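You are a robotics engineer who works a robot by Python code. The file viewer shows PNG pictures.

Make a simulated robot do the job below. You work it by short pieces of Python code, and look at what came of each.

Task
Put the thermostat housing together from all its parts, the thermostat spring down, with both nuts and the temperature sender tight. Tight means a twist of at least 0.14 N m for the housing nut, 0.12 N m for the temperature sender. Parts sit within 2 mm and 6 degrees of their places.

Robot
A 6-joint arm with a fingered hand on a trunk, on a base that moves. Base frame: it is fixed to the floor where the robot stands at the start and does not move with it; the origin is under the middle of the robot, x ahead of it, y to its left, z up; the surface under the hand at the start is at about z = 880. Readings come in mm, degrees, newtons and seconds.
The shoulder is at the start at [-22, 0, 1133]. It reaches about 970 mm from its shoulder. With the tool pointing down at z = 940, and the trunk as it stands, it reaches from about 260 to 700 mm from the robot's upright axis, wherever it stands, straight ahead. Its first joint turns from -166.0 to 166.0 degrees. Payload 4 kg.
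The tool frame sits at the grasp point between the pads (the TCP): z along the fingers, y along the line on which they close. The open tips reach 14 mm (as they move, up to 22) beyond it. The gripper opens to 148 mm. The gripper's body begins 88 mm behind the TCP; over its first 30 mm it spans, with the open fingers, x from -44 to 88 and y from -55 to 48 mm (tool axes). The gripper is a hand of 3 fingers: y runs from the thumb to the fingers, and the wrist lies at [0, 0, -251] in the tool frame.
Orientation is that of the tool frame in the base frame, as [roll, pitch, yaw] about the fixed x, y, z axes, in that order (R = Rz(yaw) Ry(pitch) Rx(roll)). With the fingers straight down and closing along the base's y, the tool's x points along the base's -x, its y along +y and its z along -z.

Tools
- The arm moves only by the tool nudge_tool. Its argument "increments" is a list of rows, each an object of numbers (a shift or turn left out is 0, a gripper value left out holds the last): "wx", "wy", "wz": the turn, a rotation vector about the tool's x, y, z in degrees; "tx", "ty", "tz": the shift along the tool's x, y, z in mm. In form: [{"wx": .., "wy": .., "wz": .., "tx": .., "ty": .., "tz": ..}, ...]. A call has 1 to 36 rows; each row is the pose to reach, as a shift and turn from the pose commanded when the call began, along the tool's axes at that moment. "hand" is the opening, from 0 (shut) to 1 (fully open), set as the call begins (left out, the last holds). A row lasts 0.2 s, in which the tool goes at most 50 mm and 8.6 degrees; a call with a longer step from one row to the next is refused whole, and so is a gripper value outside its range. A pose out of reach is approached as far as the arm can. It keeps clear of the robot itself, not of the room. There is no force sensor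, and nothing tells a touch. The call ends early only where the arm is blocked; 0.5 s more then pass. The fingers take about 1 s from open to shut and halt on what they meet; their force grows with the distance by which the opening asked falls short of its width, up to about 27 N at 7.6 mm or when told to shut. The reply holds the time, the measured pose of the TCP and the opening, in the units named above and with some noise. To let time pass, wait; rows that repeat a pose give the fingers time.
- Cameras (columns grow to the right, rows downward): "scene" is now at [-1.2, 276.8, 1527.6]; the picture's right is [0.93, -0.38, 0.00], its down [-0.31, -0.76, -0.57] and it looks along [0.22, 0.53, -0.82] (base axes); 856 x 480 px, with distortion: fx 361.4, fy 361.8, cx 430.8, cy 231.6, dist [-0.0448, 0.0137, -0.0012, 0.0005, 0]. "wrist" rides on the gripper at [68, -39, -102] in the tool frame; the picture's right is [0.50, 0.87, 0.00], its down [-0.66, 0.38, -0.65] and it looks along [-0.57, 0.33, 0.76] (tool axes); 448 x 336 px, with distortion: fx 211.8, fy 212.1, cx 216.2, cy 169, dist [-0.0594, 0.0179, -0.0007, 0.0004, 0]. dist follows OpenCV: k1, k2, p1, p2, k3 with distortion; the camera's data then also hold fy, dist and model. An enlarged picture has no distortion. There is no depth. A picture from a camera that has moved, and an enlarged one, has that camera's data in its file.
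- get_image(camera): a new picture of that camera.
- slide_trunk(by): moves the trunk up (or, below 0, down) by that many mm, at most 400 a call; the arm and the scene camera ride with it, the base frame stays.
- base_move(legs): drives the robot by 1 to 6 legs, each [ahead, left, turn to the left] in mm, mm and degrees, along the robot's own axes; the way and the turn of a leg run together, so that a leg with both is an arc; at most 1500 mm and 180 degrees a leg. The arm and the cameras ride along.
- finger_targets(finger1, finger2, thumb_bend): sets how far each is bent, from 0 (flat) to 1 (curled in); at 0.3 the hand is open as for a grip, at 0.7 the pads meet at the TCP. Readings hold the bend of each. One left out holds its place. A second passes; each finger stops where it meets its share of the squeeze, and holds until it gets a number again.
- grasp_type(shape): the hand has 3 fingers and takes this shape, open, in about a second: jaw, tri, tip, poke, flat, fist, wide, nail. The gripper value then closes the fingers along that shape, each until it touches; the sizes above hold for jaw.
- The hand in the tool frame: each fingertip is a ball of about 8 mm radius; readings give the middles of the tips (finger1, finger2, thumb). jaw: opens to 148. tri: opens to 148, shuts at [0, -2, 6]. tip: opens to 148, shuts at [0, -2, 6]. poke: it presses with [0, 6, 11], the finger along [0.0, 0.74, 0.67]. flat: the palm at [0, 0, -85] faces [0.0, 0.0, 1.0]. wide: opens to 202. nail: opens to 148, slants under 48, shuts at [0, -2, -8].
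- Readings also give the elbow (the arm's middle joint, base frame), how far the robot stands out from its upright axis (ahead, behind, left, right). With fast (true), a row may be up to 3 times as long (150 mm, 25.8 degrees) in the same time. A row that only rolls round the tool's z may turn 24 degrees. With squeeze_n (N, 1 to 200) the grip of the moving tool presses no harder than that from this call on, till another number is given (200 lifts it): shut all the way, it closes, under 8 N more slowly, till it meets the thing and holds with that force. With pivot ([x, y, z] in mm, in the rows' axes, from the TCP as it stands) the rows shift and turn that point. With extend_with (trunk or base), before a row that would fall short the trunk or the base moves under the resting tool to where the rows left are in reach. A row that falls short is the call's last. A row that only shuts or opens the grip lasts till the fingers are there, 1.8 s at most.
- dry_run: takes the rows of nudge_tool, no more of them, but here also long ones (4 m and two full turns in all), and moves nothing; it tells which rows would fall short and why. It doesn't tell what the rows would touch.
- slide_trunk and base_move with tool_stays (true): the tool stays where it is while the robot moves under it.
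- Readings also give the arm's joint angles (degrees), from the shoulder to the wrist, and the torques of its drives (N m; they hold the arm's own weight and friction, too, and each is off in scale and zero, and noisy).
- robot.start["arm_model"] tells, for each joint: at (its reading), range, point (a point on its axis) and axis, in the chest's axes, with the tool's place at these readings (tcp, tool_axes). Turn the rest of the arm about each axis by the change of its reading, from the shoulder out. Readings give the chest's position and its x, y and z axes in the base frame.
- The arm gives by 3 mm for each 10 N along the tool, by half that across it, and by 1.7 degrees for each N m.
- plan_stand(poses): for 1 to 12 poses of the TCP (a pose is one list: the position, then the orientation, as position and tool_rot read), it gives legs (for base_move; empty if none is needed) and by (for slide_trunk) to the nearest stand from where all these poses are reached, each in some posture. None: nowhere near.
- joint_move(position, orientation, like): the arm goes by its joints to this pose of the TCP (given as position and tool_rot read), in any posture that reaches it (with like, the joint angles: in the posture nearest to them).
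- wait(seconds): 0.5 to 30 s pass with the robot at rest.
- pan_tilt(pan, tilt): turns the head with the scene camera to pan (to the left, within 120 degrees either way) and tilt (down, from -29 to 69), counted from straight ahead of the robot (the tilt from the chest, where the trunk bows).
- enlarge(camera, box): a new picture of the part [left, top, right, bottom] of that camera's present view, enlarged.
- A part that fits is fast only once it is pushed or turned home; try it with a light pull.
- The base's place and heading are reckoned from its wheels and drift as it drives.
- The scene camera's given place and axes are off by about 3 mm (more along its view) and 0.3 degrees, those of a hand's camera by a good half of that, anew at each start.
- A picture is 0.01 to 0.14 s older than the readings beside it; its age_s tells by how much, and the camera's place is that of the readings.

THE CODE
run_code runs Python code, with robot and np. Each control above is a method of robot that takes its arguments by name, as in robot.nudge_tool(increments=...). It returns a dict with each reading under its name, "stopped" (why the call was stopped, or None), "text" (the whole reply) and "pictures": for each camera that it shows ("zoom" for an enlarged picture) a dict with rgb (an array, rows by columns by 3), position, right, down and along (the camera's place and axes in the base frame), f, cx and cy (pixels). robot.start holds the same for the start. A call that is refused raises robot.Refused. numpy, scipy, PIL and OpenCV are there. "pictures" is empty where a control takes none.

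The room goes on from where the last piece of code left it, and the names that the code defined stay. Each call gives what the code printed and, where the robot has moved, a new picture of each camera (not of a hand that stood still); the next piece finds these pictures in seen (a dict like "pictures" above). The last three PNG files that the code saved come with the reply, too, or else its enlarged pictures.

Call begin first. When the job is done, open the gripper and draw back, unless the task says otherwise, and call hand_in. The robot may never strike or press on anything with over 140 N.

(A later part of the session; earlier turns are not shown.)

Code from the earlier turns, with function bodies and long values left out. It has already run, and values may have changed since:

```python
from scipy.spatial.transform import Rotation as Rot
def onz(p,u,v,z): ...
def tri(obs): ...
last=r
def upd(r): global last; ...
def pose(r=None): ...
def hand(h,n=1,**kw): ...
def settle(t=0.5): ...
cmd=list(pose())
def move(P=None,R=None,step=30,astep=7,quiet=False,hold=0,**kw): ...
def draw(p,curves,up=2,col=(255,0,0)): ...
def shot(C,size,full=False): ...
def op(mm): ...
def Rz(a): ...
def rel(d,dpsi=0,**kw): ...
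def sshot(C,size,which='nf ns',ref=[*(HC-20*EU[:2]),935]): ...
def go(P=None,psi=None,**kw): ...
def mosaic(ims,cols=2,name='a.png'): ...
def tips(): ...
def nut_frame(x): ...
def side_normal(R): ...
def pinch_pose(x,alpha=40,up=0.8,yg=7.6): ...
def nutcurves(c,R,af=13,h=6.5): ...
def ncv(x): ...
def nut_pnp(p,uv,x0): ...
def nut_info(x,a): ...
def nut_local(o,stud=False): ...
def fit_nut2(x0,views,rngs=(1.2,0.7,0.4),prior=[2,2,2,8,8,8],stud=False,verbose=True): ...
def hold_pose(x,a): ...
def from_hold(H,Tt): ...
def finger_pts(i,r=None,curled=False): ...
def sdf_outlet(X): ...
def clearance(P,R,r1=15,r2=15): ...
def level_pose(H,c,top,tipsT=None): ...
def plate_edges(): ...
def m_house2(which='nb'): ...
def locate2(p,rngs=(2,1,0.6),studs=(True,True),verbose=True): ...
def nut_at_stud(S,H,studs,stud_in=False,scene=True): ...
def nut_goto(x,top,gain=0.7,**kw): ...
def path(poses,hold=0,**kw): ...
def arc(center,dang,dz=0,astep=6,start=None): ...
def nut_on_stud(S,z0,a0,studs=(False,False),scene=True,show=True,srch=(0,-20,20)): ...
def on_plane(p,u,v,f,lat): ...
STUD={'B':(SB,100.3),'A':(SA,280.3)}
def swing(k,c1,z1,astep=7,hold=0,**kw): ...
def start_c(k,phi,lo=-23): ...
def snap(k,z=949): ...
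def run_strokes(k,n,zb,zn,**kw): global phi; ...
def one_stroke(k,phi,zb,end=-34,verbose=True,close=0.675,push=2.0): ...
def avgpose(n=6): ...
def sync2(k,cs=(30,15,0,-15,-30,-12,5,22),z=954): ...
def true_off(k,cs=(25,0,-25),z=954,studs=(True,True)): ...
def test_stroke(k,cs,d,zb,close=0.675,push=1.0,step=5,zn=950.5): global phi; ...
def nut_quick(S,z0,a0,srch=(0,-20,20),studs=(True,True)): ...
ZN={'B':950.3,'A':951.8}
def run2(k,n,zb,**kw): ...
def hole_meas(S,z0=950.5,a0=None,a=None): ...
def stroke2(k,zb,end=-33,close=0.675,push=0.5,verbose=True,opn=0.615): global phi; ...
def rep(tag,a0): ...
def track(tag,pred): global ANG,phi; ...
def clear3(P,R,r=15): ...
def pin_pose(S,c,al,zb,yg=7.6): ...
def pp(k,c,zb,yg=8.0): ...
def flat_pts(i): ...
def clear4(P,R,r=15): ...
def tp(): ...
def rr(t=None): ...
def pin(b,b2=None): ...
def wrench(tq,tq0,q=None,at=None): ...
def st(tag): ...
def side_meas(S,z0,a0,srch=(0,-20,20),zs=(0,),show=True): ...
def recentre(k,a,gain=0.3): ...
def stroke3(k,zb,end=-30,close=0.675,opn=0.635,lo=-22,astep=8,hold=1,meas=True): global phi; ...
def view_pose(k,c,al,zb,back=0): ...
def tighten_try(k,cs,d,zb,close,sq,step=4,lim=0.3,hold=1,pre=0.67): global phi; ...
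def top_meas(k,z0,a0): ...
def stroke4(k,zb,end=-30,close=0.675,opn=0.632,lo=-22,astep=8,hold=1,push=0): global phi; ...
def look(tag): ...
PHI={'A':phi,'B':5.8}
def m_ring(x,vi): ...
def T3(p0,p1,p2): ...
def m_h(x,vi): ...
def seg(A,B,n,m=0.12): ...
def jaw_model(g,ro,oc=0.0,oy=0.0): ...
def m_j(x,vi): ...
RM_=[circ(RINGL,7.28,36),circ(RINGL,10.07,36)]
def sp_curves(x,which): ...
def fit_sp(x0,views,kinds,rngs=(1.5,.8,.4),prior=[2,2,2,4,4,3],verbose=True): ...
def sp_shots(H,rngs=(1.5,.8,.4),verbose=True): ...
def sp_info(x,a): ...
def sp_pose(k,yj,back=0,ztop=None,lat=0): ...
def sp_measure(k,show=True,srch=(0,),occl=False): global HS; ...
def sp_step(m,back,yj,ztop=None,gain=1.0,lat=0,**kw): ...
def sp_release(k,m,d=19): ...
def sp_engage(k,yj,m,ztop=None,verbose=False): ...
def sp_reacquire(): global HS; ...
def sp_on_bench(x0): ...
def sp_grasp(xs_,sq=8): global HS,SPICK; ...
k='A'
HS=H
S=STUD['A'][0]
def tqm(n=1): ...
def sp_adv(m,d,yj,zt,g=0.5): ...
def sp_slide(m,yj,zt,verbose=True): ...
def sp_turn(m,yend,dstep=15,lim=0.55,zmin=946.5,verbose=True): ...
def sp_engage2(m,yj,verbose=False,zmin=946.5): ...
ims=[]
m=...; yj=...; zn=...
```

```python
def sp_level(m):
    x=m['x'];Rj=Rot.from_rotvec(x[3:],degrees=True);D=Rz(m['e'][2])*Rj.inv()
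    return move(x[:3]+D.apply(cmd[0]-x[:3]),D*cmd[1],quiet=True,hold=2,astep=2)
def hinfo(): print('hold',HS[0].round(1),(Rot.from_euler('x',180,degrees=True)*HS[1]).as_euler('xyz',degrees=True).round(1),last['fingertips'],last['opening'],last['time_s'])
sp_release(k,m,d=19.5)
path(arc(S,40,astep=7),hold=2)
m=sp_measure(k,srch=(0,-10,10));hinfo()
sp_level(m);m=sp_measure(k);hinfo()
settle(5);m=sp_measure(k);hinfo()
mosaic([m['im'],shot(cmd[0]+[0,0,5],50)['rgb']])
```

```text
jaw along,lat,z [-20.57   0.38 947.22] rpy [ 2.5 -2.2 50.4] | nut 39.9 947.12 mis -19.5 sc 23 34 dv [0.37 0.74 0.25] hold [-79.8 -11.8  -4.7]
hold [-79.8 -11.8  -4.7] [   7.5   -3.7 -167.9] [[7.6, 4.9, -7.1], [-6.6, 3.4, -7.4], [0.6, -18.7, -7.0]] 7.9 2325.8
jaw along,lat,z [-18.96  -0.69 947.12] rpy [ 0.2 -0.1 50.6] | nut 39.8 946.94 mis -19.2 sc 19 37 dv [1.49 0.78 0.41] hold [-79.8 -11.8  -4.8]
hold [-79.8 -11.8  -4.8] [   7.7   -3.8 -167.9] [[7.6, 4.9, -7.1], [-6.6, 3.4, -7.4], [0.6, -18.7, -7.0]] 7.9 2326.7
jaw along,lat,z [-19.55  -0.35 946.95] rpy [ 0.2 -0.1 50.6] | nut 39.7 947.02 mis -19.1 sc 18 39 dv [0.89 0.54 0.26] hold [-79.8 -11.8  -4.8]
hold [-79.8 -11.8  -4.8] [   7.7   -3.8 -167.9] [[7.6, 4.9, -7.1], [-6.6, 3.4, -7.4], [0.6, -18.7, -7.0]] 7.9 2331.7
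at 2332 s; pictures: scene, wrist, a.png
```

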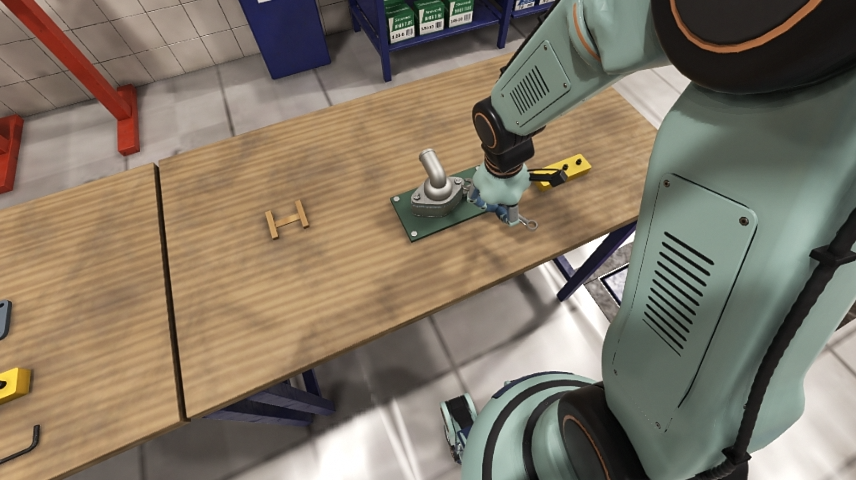

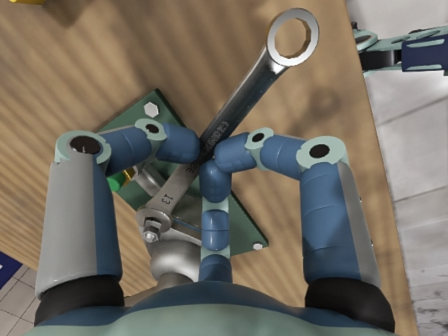

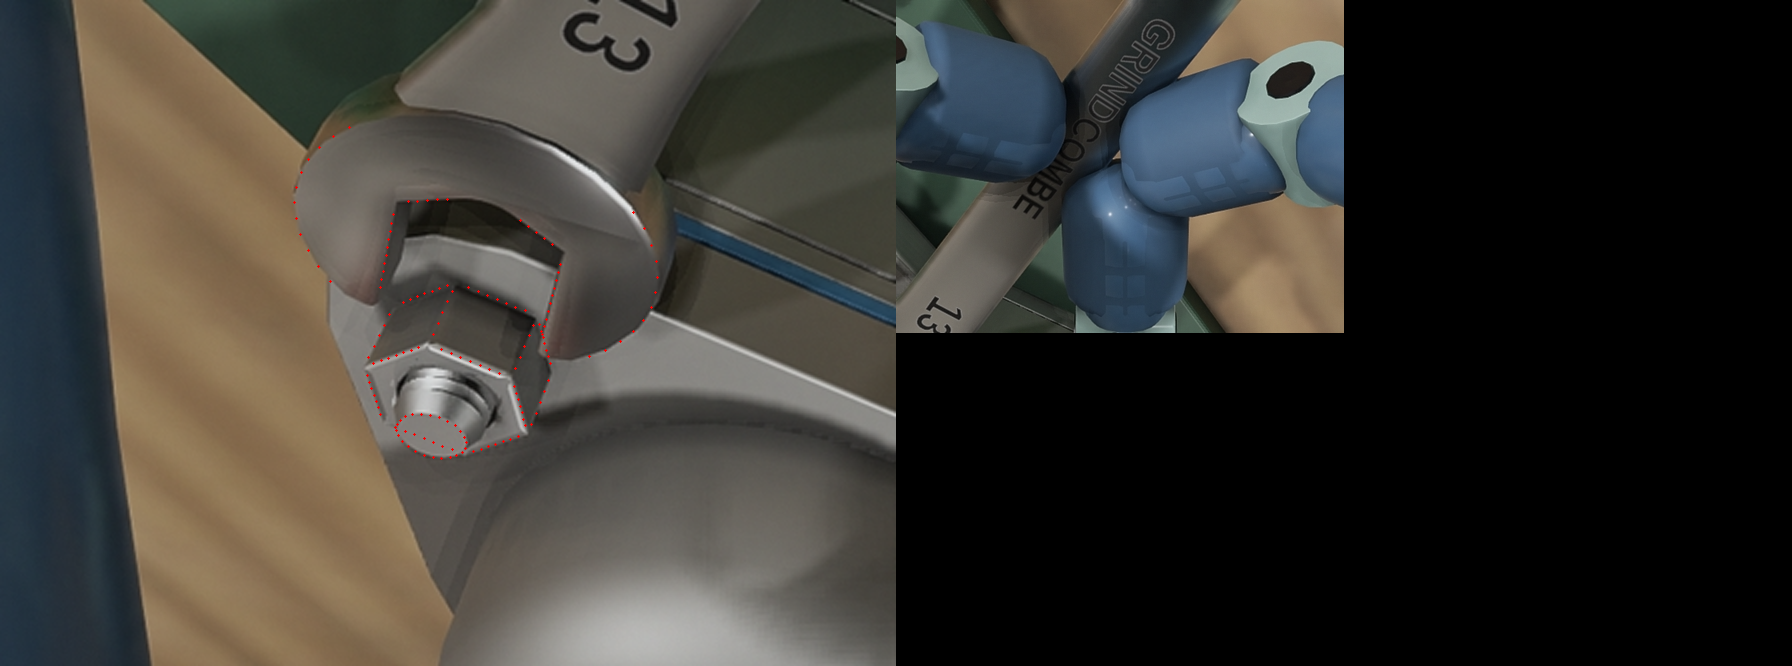

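```python
def sp_fine(m,yend,dstep=5,mlim=0.12,t0=None,zmin=946.6,recenter=True):
    S=STUD[k][0];h0=HS[0].copy();y=m['e'][2]
    if t0 is None: t0=np.array(last['joint torques'])
    while (y-yend+180)%360-180>0.8:
        d=min(dstep,(y-yend+180)%360-180)
        zt=max(zmin,ZN[k]-0.3);c=Rz(y).apply([np.clip((-1.0-m['rl'][0])*0.35,-.4,.4),0,0])+[0,0,np.clip((zt-m['rl'][2])*0.25,-.25,.25)]
        path(arc(S,-d,dz=-d/360*1.25,astep=2.5,start=(cmd[0]+c*recenter,cmd[1])),hold=2);tq=np.array(last['joint torques']);dt=tq-t0
        W=wrench(tq,t0,at=[*S[:2],944]);F=Rz(-y).apply(W[:3])
        PHI[k]=(y-d-30)%60;m=sp_measure(k,show=False);ZN[k]=max(946.7,ZN[k]-d/360*1.25);y=m['e'][2]
        print(m['rl'].round(2),'rpy',m['e'].round(1),'nut',round(m['ang'],1),round(m['z'],2),'mis',round((y-30-m['ang']+30)%60-30,1),'dt',dt[[4,5,6]].round(2),'F',F.round(1),'M',W[3].round(3),'hold',(HS[0]-h0).round(1),m['sc'][0].round(),m['sc'][1])
        if abs(W[3])>mlim or np.hypot(dt[4],dt[5])>mlim/0.08*0.26+0.3: print('load');return m,True,t0
    return m,False,t0
ZN['A']=947.05
m,zn,yj=sp_engage2(m,70,verbose=False,zmin=946.7);print(zn,yj);hinfo()
m,ld,t0=sp_fine(m,10,mlim=0.15)
mosaic([m['im']])
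```

```text
jaw along,lat,z [-19.32  -0.52 947.25] rpy [ 0.4 -0.1 69.9] | nut 39.6 947.05 mis 0.3 sc 23 32 dv [0.06 0.95 0.27] hold [-79.8 -11.8  -4.7]
947.0507413663064 69.63052767876002
hold [-79.8 -12.4  -4.9] [   8.2   -4.  -168.3] [[7.6, 4.9, -7.1], [-6.6, 3.4, -7.4], [0.6, -18.7, -7.0]] 7.9 2341.4
[ -0.78  -0.01 946.5 ] rpy [ 0.7 -0.1 64.2] nut 35.1 946.88 mis -0.9 dt [0.   0.28 0.  ] F [-0.9  0.1 -1. ] M 0.008 hold [-0.  -0.2  0.4] 24.0 26
[ -0.63  -0.06 946.39] rpy [ 0.5 -0.2 59.2] nut 30.5 946.78 mis -1.3 dt [0.05 0.   0.  ] F [-0.2  0.5  0.6] M -0.023 hold [-0.  -0.2  0.3] 21.0 31
[ -0.31  -0.07 946.09] rpy [ 0.5  0.1 54.1] nut 25.7 946.82 mis -1.6 dt [0.04 0.1  0.  ] F [ 0.1  0.1 -1. ] M -0.023 hold [-0.  -0.   0.5] 22.0 23
[ -1.1   -0.08 945.92] rpy [ 0.4 -0.1 49.2] nut 20.4 946.76 mis -1.2 dt [0.   0.44 0.  ] F [-1.2  0.6 -0.5] M -0.012 hold [-0.  -0.2 -0. ] 19.0 20
[ -1.5   -0.05 946.41] rpy [ 0.6  0.3 44.1] nut 15.3 946.85 mis -1.2 dt [0.04 0.42 0.02] F [-1.1  0.7 -0.4] M -0.038 hold [-0.  -0.4  0.5] 21.0 20
[ -2.05   0.03 946.92] rpy [ 0.3  0.4 38.8] nut 9.7 946.95 mis -1.0 dt [0.03 0.36 0.02] F [-0.8  0.7 -0.2] M -0.042 hold [-0.  -0.3  0.6] 24.0 16
[ -0.72  -0.03 946.46] rpy [ 0.4  0.2 33.9] nut 4.5 946.88 mis -0.6 dt [-0.04  0.14 -0.02] F [-0.3  0.2 -0.8] M 0.009 hold [-0.  -0.4  0.5] 21.0 17
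[ -0.56  -0.09 946.36] rpy [ 0.5  0.1 29.1] nut 0.3 946.76 mis -1.2 dt [0.04 0.24 0.01] F [-1.1  0.8  0.9] M -0.014 hold [-0.  -0.3  0.2] 23.0 17
[ -1.24  -0.08 946.38] rpy [ 0.7  0.3 23.8] nut 54.1 946.63 mis -0.3 dt [-0.08  0.25  0.06] F [-0.6  0.8  0.2] M -0.074 hold [-0.  -0.3  0.4] 23.0 25
[ -1.58   0.   946.8 ] rpy [ 0.6  0.4 18.8] nut 50.2 946.59 mis -1.4 dt [0.03 0.19 0.01] F [-0.7  0.5 -0.2] M -0.018 hold [-0.1 -0.7  1. ] 22.0 29
[ -1.01  -0.06 947.  ] rpy [ 0.5  0.2 14.1] nut 45.5 946.6 mis -1.4 dt [ 0.02  0.26 -0.02] F [-1.2  1.   2. ] M 0.017 hold [-0.  -0.4  0.7] 23.0 30
[ -0.68  -0.04 946.58] rpy [ 0.4 -0.   9.6] nut 40.7 946.45 mis -1.1 dt [ 0.02  0.01 -0.02] F [-0.6  0.8  2.1] M 0.006 hold [ 0.  -0.8 -0. ] 22.0 32
at 2353 s; pictures: scene, wrist, a.png
```

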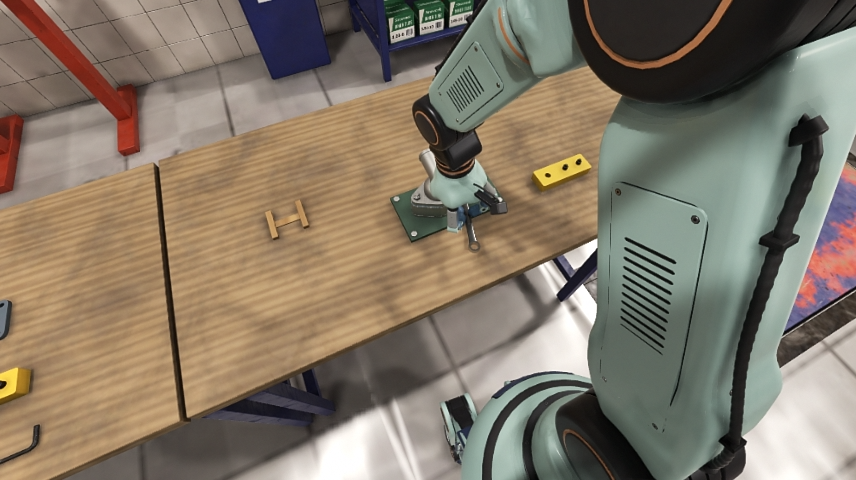

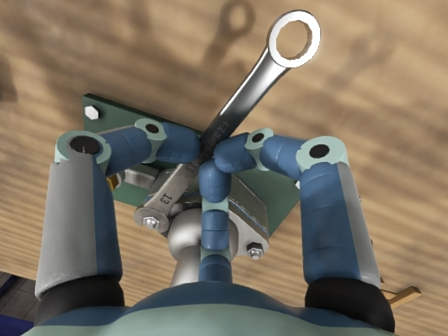

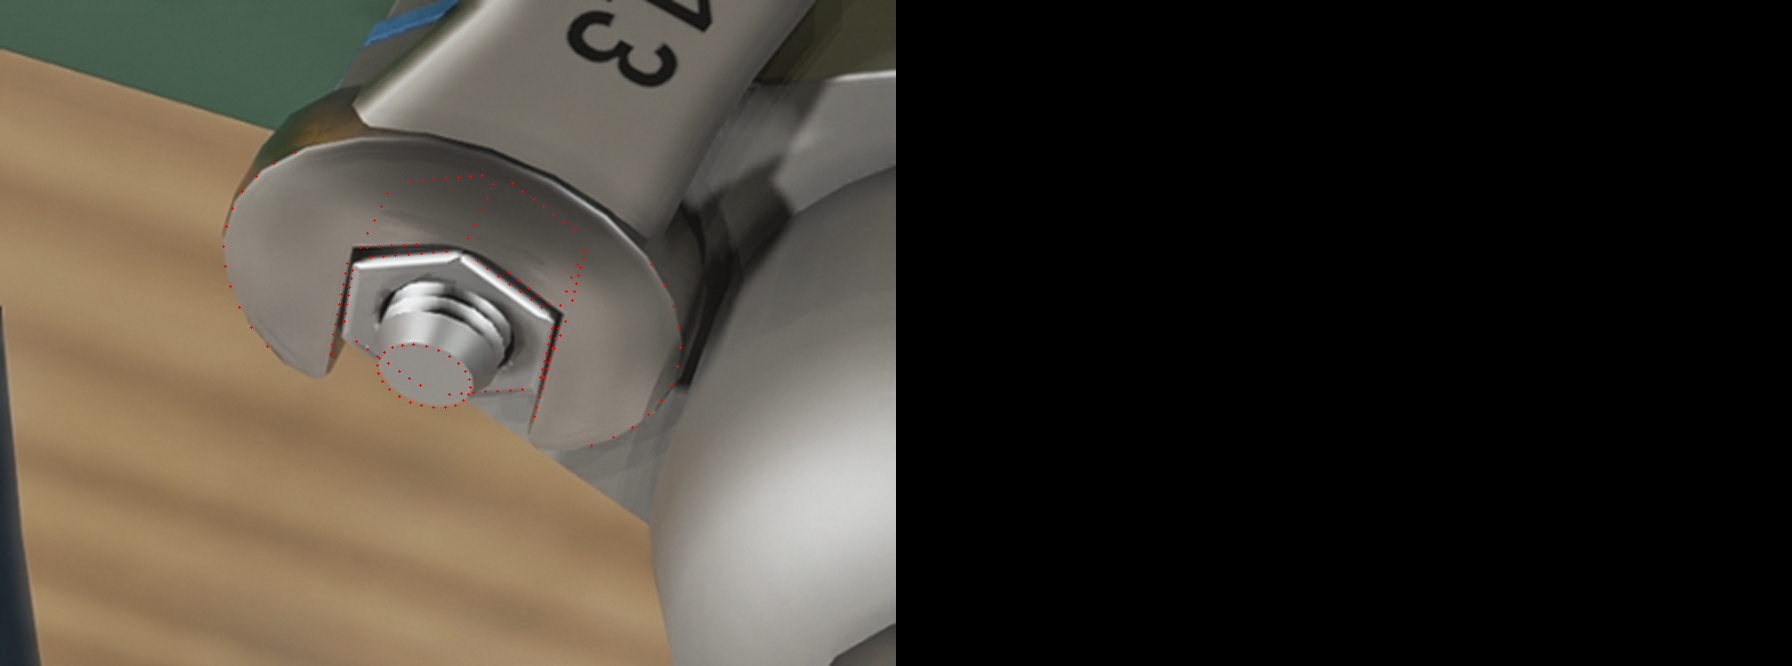

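```python
sp_release(k,m,d=18.5)
m,zn,yj=sp_engage2(m,70,verbose=False,zmin=946.7);print(zn,yj);hinfo()
m,ld,t0=sp_fine(m,10,dstep=4,mlim=0.13)
mosaic([m['im']])
```

```text
jaw along,lat,z [-19.66  -0.4  947.39] rpy [ 0.9 -0.5 70.5] | nut 41.1 947.01 mis -0.6 sc 24 30 dv [0.17 0.2  0.06] hold [-79.8 -12.5  -5. ]
catch: back off
jaw along,lat,z [-13.49  -0.2  946.4 ] rpy [ 3.4 -1.3 70.5] | nut 41.1 946.83 mis -0.6 sc 22 28 dv [0.6  1.37 0.41] hold [-79.8 -12.9  -5.4]
947.0145865524097 71.09935227140627
hold [-77.3 -14.1  -2.4] [   8.     0.8 -172.1] [[3.9, 0.1, -8.5], [-4.0, 0.6, -9.2], [0.3, -8.6, -9.8]] 0.2 2369.3
[ -0.39   0.26 946.95] rpy [ 0.3  4.3 62.9] nut 42.8 946.86 mis -9.9 dt [-0.08  0.03  0.06] F [-0.2  0.1  0.5] M -0.047 hold [-0.7 -0.7 -0.7] 22.0 31
[ -0.67   0.46 946.87] rpy [-0.4  4.2 58.9] nut 42.6 946.68 mis -13.6 dt [ 0.08  0.17 -0.01] F [-0.2  0.1 -0.4] M -0.003 hold [-0.7 -0.7 -0.9] 22.0 34
[ -0.92  -0.2  946.86] rpy [-0.5  3.9 55.1] nut 40.4 946.61 mis -15.4 dt [0.04 0.19 0.  ] F [-0.7 -0.5 -1. ] M 0.037 hold [-0.5 -1.1 -0.3] 23.0 23
[ -0.99  -0.17 947.38] rpy [ 0.   4.3 50.6] nut 42.8 947.05 mis -22.2 dt [0.02 0.14 0.01] F [-0.3 -0.2 -0.7] M -0.0 hold [-1.1 -1.4 -0.9] 21.0 35
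[ -0.07  -0.29 946.79] rpy [ 0.3  4.6 46.9] nut 39.7 946.97 mis -22.8 dt [0.03 0.16 0.  ] F [-0.4 -0.3 -0.8] M 0.022 hold [-1.4 -1.8 -1.1] 20.0 33
[ -0.77  -0.17 947.33] rpy [-0.4  5.2 42.5] nut 16.6 947.08 mis -4.1 dt [-0.01  0.14  0.03] F [-0.3 -0.5 -1.4] M -0.004 hold [-1.3 -1.4 -1. ] 18.0 10
[ -0.95  -0.09 947.39] rpy [-0.3  5.8 38.8] nut 13.0 947.18 mis -4.2 dt [0.   0.14 0.02] F [-0.4 -0.2 -0.5] M 0.004 hold [-1.6 -1.7 -1. ] 24.0 8
[ -0.38  -0.39 946.25] rpy [-0.5  5.8 34.2] nut 45.5 947.0 mis 18.7 dt [ 0.02  0.2  -0.01] F [-0.8 -0.   0.1] M 0.03 hold [-2. -2. -1.] 19.0 32
[  0.43  -0.19 946.02] rpy [-0.7  6.9 30.2] nut 42.4 946.9 mis 17.8 dt [-0.13  0.13  0.06] F [-0.7  0.3  0.6] M -0.037 hold [-2.4 -2.1 -0.8] 21.0 34
[ -0.84  -0.07 946.55] rpy [-0.1  6.8 25.2] nut 43.1 946.98 mis 12.0 dt [0.01 0.26 0.01] F [-1.   0.2  0.4] M 0.012 hold [-2.4 -1.5 -0.8] 24.0 42
[ -0.69  -0.21 944.87] rpy [-0.2  7.  20.4] nut 43.3 947.02 mis 7.1 dt [ 0.01  0.19 -0.01] F [-0.7 -0.1  0.1] M 0.035 hold [-2.7 -1.8 -0.4] 23.0 29
[ -0.45  -0.52 946.77] rpy [ 0.3  7.2 16.4] nut 43.2 947.18 mis 3.2 dt [-0.03  0.35  0.02] F [-1.1  0.2  0.4] M 0.007 hold [-2.8 -1.7 -1.4] 23.0 32
[ -0.55  -0.6  946.97] rpy [ 0.7  7.9 12.1] nut 42.4 947.08 mis -0.3 dt [-0.02  0.28  0.06] F [-1.   0.   0.5] M -0.02 hold [-3.3 -2.  -1.2] 22.0 34
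[ -0.74  -0.4  947.16] rpy [ 1.7  7.4 10.1] nut 42.6 947.14 mis -2.4 dt [0.02 0.34 0.01] F [-1.1  0.3  0.5] M 0.005 hold [-3.3 -1.8 -1.4] 23.0 30
at 2382 s; pictures: scene, wrist, a.png
```

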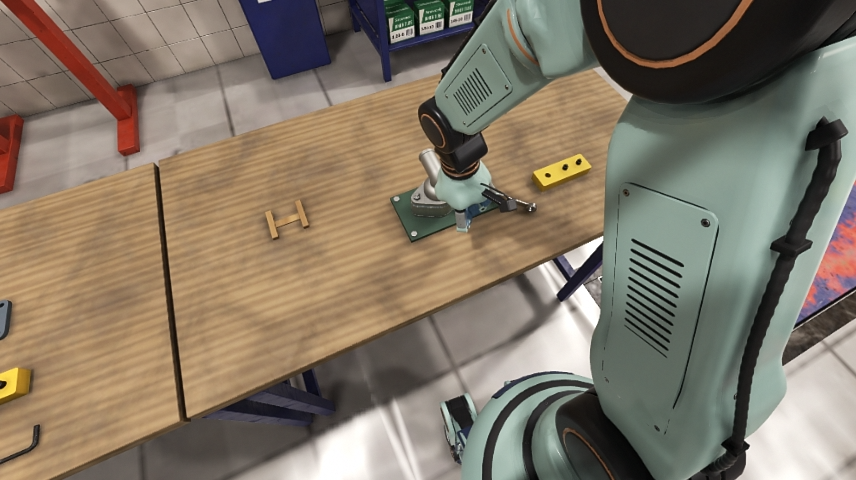

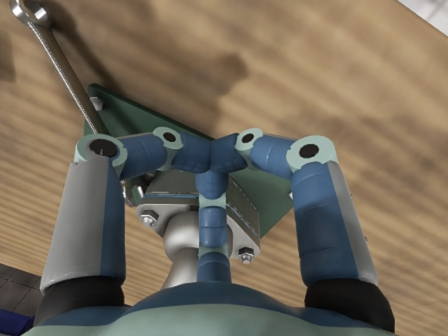

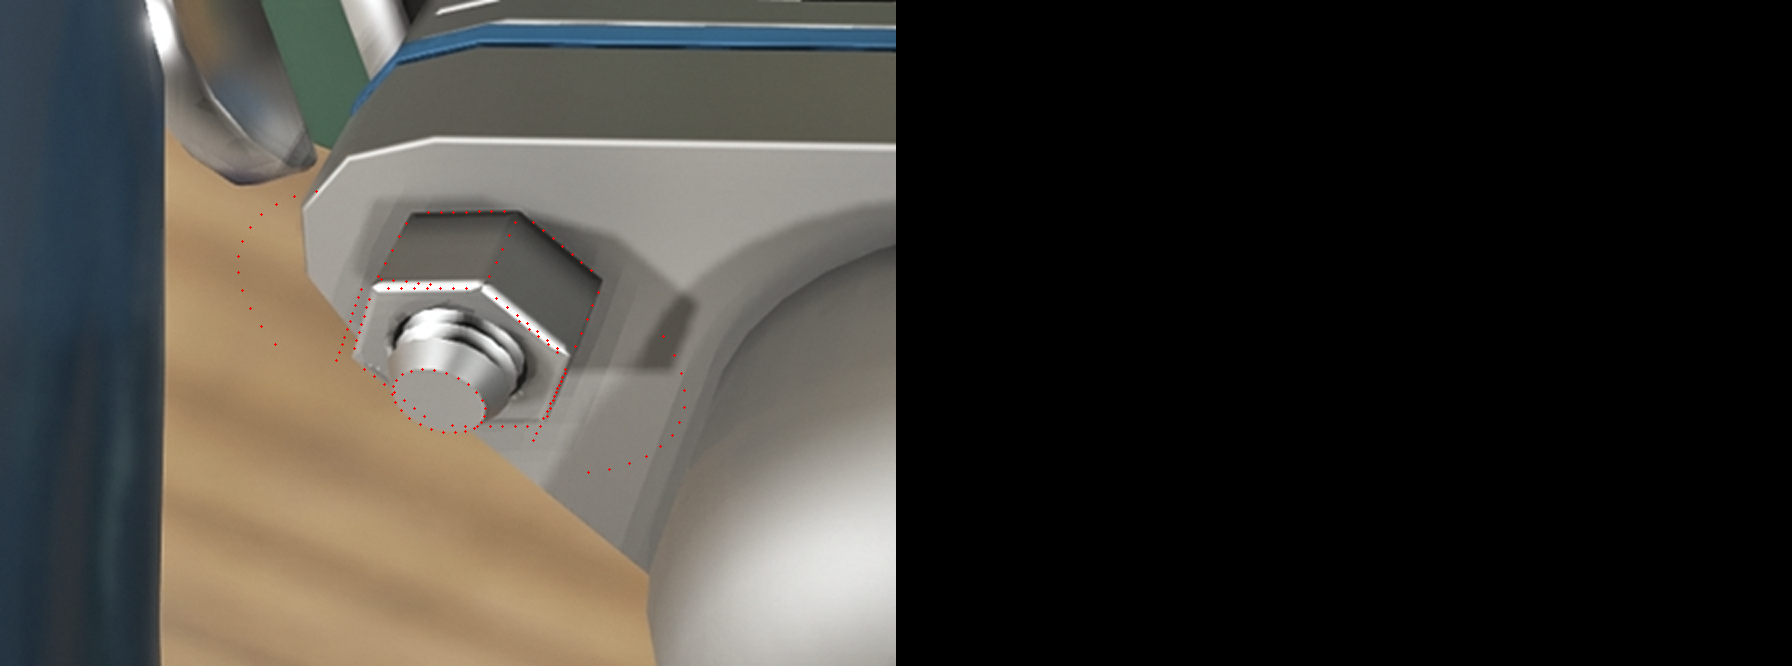

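```python
z1=robot.enlarge(camera='scene',box=[400,130,580,250])['pictures']['zoom']
z2=robot.enlarge(camera='wrist',box=[0,0,260,240])['pictures']['zoom']
from PIL import Image
Image.fromarray(z1['rgb']).save('z1.png');Image.fromarray(z2['rgb']).save('z2.png')
print(cmd[0],pose()[0],last['tool_rot'])
```

```text
[295.98 487.04 943.79] [296.  489.9 943.8] [-171.7, -2.2, -175.1]
at 2382 s; pictures: z1.png, z2.png
```

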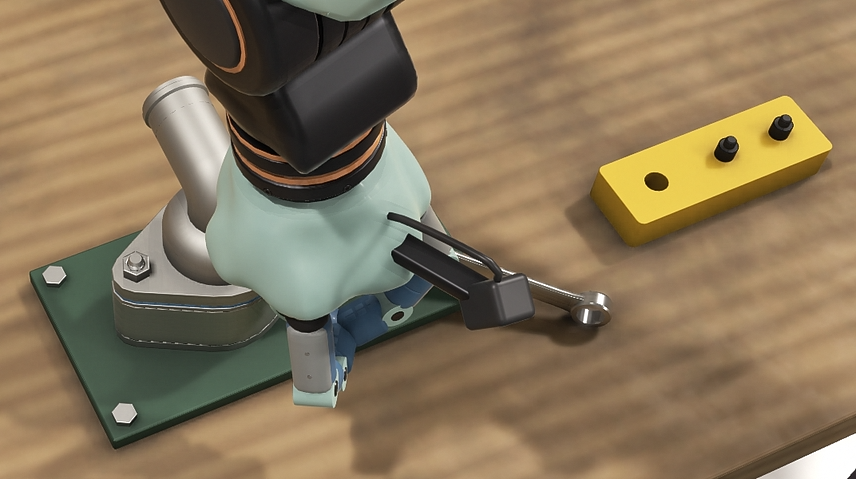

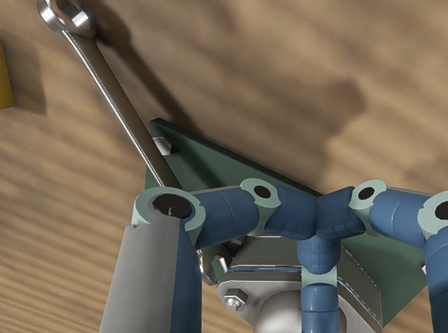

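```python
cmd[0],cmd[1]=pose()
rel([-15,0,70],step=15,quiet=True)
go([290,450,1040],190);hand(op(60),5,squeeze_n=10)
z1=robot.enlarge(camera='scene',box=[420,140,560,240])['pictures']['zoom']
a=shot([355,385,905],200)
Image.fromarray(z1['rgb']).save('z1.png');Image.fromarray(a['rgb']).save('z2.png')
```

```text
t 2384.1 pos [290.5, 447.6, 1039.1] rot [179.6, 0.0, -170.1] err [ 0.5 -2.4 -0.9] [ 0.39  0.07 -0.1 ] open 0.2 stop None []
at 2386 s; pictures: scene, wrist, z1.png, z2.png
```

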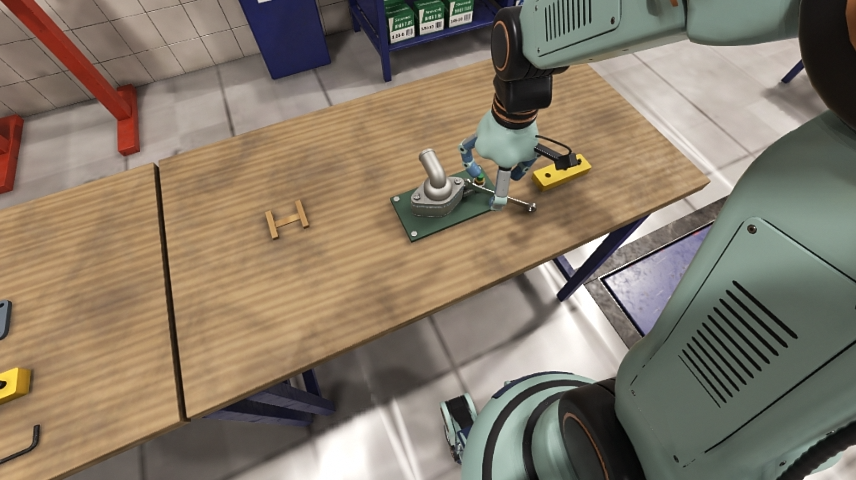

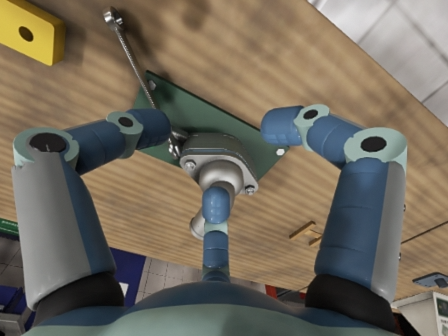

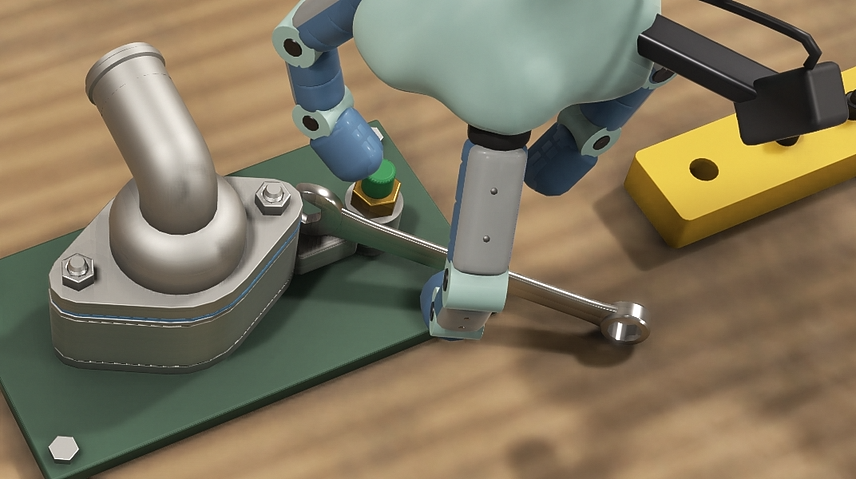

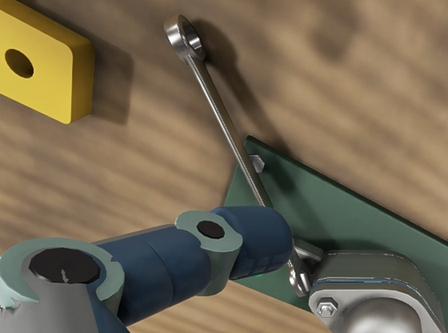

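```python
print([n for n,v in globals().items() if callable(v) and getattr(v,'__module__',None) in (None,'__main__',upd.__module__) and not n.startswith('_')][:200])
s0=sshot([355,385,905],230)
go([330,350,1010],225,step=20)
a1=shot([355,385,905],210)
Image.fromarray(s0['rgb']).save('z1.png');Image.fromarray(a1['rgb']).resize((896,672)).save('z2.png')
print(s0['rgb'].shape,a1['rgb'].shape)
```

```text
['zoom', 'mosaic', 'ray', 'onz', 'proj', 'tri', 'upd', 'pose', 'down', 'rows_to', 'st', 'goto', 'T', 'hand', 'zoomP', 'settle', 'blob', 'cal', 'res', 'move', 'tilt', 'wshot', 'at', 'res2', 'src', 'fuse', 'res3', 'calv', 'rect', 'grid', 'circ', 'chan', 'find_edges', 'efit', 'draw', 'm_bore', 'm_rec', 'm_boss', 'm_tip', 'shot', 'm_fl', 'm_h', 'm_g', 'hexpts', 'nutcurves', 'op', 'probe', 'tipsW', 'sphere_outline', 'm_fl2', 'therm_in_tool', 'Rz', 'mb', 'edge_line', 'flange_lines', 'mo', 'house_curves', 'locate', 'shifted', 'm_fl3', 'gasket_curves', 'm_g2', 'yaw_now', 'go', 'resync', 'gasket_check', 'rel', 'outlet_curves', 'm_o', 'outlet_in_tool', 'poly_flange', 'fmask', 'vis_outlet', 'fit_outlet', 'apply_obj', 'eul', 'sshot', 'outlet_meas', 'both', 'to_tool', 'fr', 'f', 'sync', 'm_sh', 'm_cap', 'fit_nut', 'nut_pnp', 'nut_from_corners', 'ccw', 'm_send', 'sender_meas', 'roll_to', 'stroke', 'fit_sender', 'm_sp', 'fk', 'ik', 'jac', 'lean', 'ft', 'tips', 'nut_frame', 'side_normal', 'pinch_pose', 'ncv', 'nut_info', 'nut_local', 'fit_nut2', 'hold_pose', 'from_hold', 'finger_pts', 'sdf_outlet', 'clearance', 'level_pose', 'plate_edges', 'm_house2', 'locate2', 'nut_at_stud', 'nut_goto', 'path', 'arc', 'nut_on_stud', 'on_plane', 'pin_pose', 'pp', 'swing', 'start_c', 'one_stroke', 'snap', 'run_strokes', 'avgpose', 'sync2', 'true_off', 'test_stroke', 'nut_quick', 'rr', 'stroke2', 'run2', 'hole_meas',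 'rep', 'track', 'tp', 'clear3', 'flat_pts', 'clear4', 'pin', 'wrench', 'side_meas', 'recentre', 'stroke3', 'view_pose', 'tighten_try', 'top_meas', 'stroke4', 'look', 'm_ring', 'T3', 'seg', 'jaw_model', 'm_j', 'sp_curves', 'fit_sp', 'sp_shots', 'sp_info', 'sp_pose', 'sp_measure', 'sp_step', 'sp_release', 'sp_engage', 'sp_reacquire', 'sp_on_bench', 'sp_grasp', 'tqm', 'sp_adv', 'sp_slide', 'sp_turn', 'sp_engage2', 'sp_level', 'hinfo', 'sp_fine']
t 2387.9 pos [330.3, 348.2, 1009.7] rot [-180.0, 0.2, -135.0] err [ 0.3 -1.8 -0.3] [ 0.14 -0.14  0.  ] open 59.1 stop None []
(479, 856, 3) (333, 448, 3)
at 2388 s; pictures: scene, wrist, z1.png, z2.png
```

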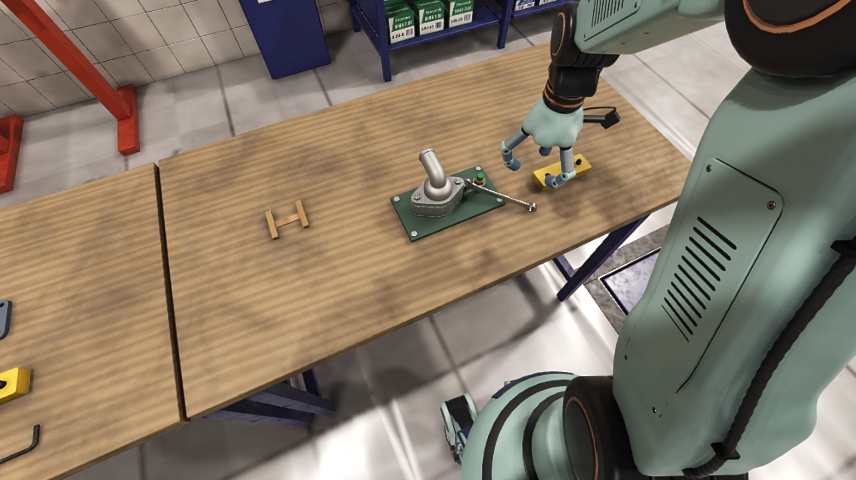

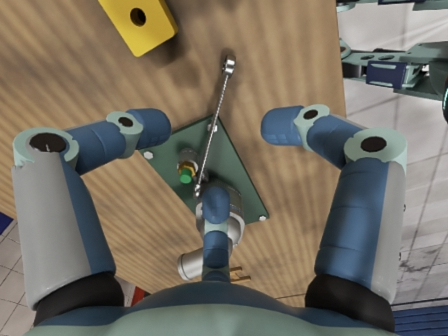

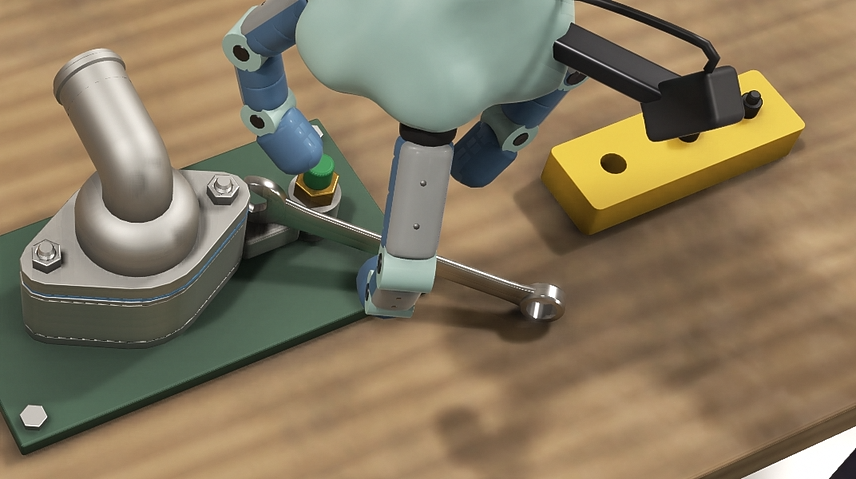

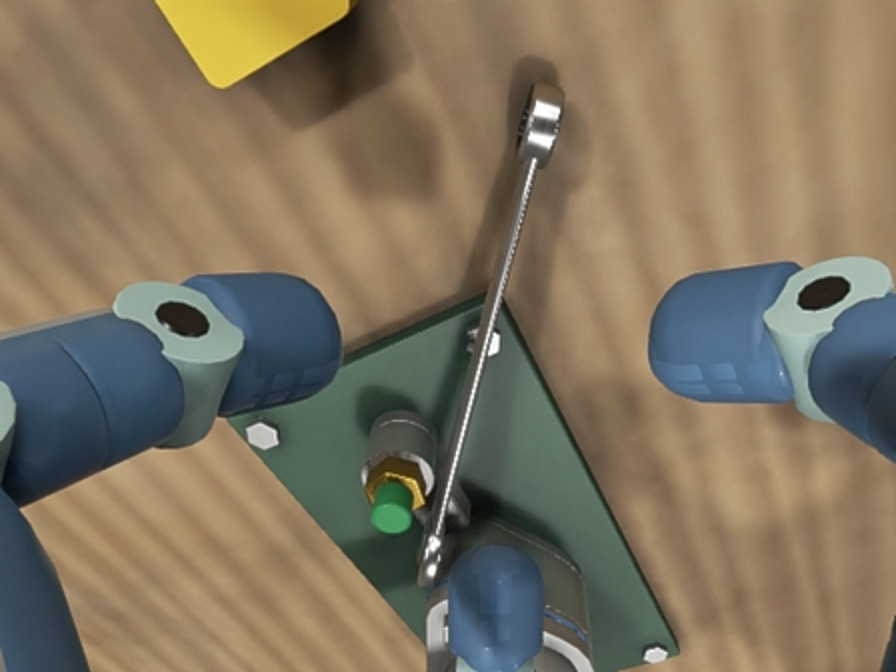

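```python
s1=sshot([355,385,905],150)
Image.fromarray(s1['rgb']).save('z1.png')
print(RM_[0][0][:3],len(RM_))
```

```text
[[-137.76   40.      4.05]
 [-137.87   41.26    4.05]
 [-138.2    42.49    4.05]] 2
at 2388 s; pictures: z1.png
```

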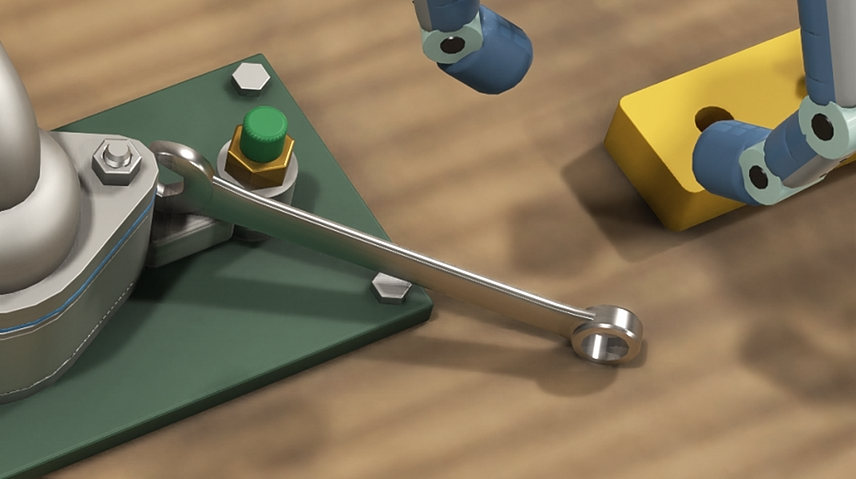

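```python
sy=333/672
PJ,e1=tri([(s1,214,180),(a1,433/2,543*sy)]);PR,e2=tri([(s1,592,316),(a1,535/2,163*sy)])
print(PJ,e1,PR,e2,np.linalg.norm(PJ-PR))
u=(PJ-PR)/np.linalg.norm(PJ-PR);print('az',np.degrees(np.arctan2(u[1],u[0])),'el',np.degrees(np.arcsin(u[2])))
RC,e3=tri([(s1,608,334),(a1,541/2,123*sy)]);print(RC,e3)
print(onz(s1,391,287,893),onz(s1,432,303,888))
for h in (20,26,32,40):
    r=hand(op(h),5);print(h,r['fingertips'],r['opening'])
```

```text
[378.36 448.54 927.45] [2.2898143568275033, 2.289814356827467] [315.76 340.17 898.29] [0.20863403859637913, 0.2086340385964359] 128.50565073605213
az 59.984640280134805 el 13.114956207994105
[312.51 333.24 889.5 ] [0.4839220813496704, 0.4839220813497255]
[345.14 395.35 893.  ] [339.06 382.77 888.  ]
20 [[14.3, 9.3, -7.8], [-15.3, 8.2, -8.4], [0.4, -17.3, -7.3]] 20.0
26 [[18.3, 10.9, -8.0], [-18.1, 10.7, -8.0], [0.7, -20.8, -8.9]] 25.9
32 [[19.9, 12.2, -7.3], [-20.6, 11.9, -8.5], [-0.8, -23.5, -9.1]] 31.0
40 [[23.4, 13.8, -7.9], [-24.4, 14.1, -8.5], [0.4, -28.3, -9.1]] 39.3
at 2395 s; pictures: scene, wrist
```

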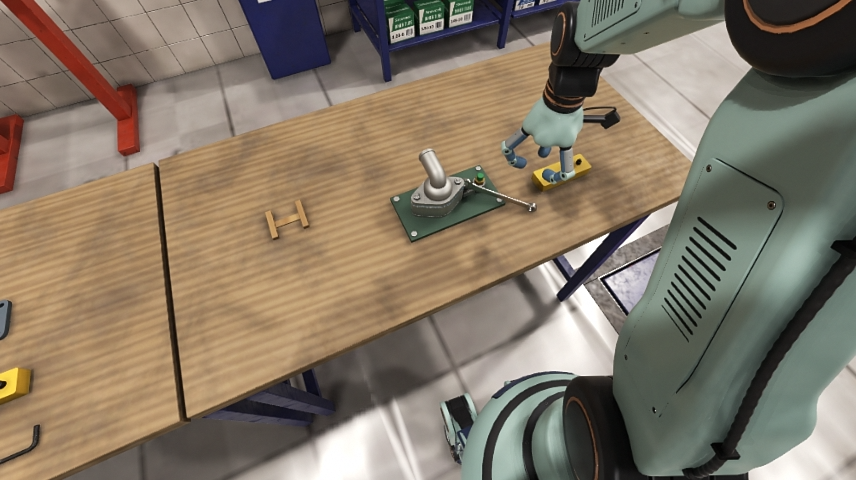

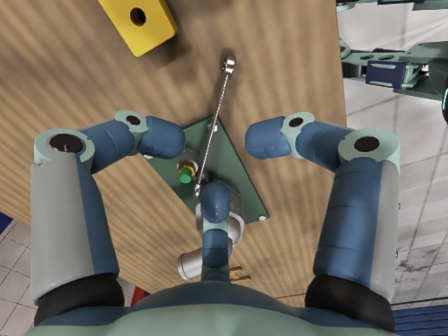

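```python
r=upd(robot.grasp_type(shape='jaw'));print(r['position'],cmd[0])
for h in (40,30):
    r=hand(op(h),6,squeeze_n=12);print(h,r['fingertips'],r['opening'])
G=RC+76*u;print(G)
xt=-u;yt=np.cross([0,0,-1],xt);yt/=np.linalg.norm(yt);zt=np.cross(xt,yt);RG=Rot.from_matrix(np.stack([xt,yt,zt],1));print(RG.as_euler('xyz',degrees=True))
PG=G-RG.apply([0,-2,7.5])
move(PG-zt*35,RG,step=15,hold=2);settle()
a2=shot(G,130);s2=sshot(G,130)
line=[(np.array([PR+(PJ-PR)*t for t in np.linspace(0,1,30)]),None,0,'g')]
mosaic([draw(a2,line),draw(s2,line)])
print(onz(s1,675,230,880),onz(s1,603,160,880))
```

```text
[330.0, 348.6, 1009.6] [ 330.  350. 1010.]
40 [[23.5, 14.0, 6.5], [-24.0, 13.6, 6.2], [0.4, -27.8, 6.3]] 39.6
30 [[20.0, 11.0, 5.9], [-18.9, 10.7, 5.0], [0.6, -22.7, 5.7]] 30.1
[349.54 397.34 906.75]
[-180.     13.11 -120.02]
t 2402.2 pos [340.9, 378.2, 967.4] rot [179.4, 8.2, -125.3] err [ -2.08 -11.79  19.26] [-3.82  3.15 -5.17] open 30.1 stop None ['out of reach, approached as far as the arm can: row 4 (row 4: joint 6 at its end (1 is at the shoulder); short by 7.0 mm and 3.0 degrees)']
[351.42 291.33 880.  ] [384.57 303.17 880.  ]
at 2403 s; pictures: scene, wrist, a.png
```

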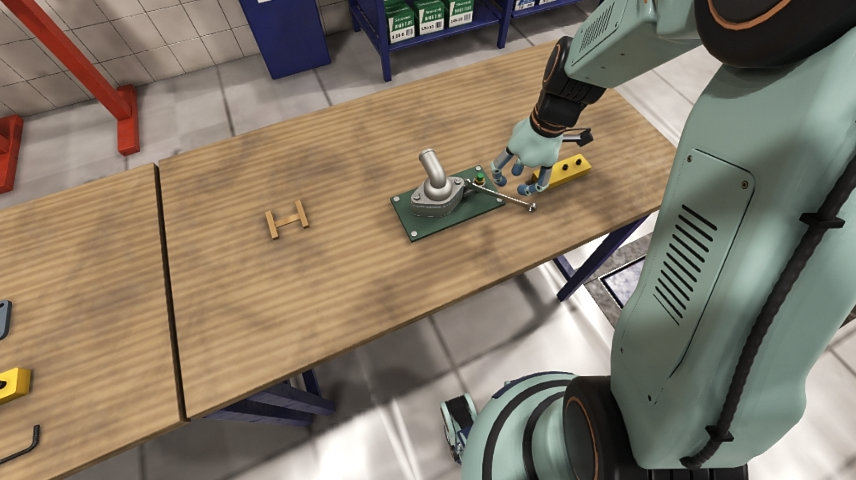

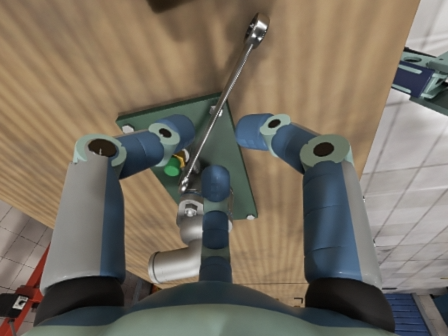

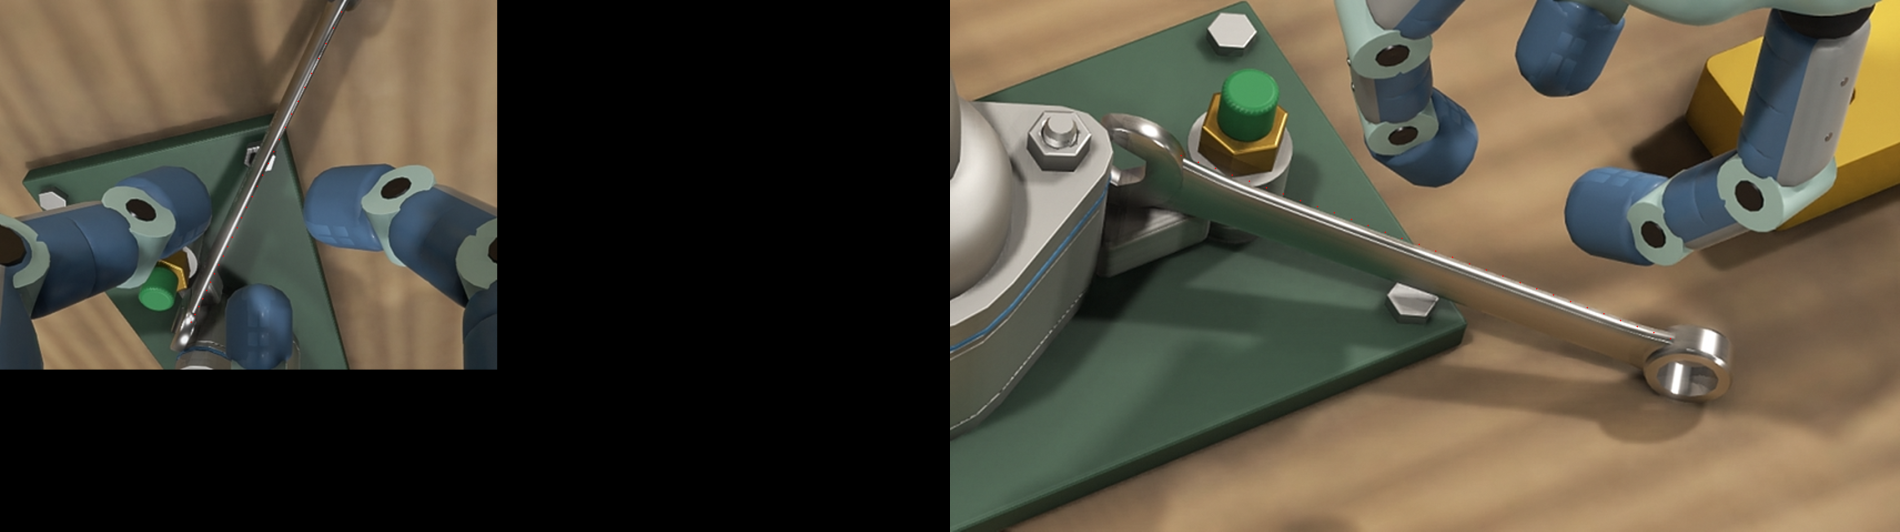

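```python
cmd[0],cmd[1]=pose()
go([335,372,975],230,quiet=True);go([349,397,960],240,step=10,hold=2);settle();print(last['joint angles'])
a3=shot(G,130);s3=sshot(G,130)
Image.fromarray(draw(a3,line)).resize((896,666)).save('z1.png');Image.fromarray(draw(s3,line)).save('z2.png')
```

```text
t 2404.9 pos [348.4, 398.0, 959.9] rot [-179.9, 0.1, -119.8] err [-0.6  1.  -0.1] [ 0.04 -0.14  0.2 ] open 30.1 stop None []
[8.0, 19.6, 0.0, 113.7, 1.6, 39.5, -158.9]
at 2405 s; pictures: scene, wrist, z1.png, z2.png
```

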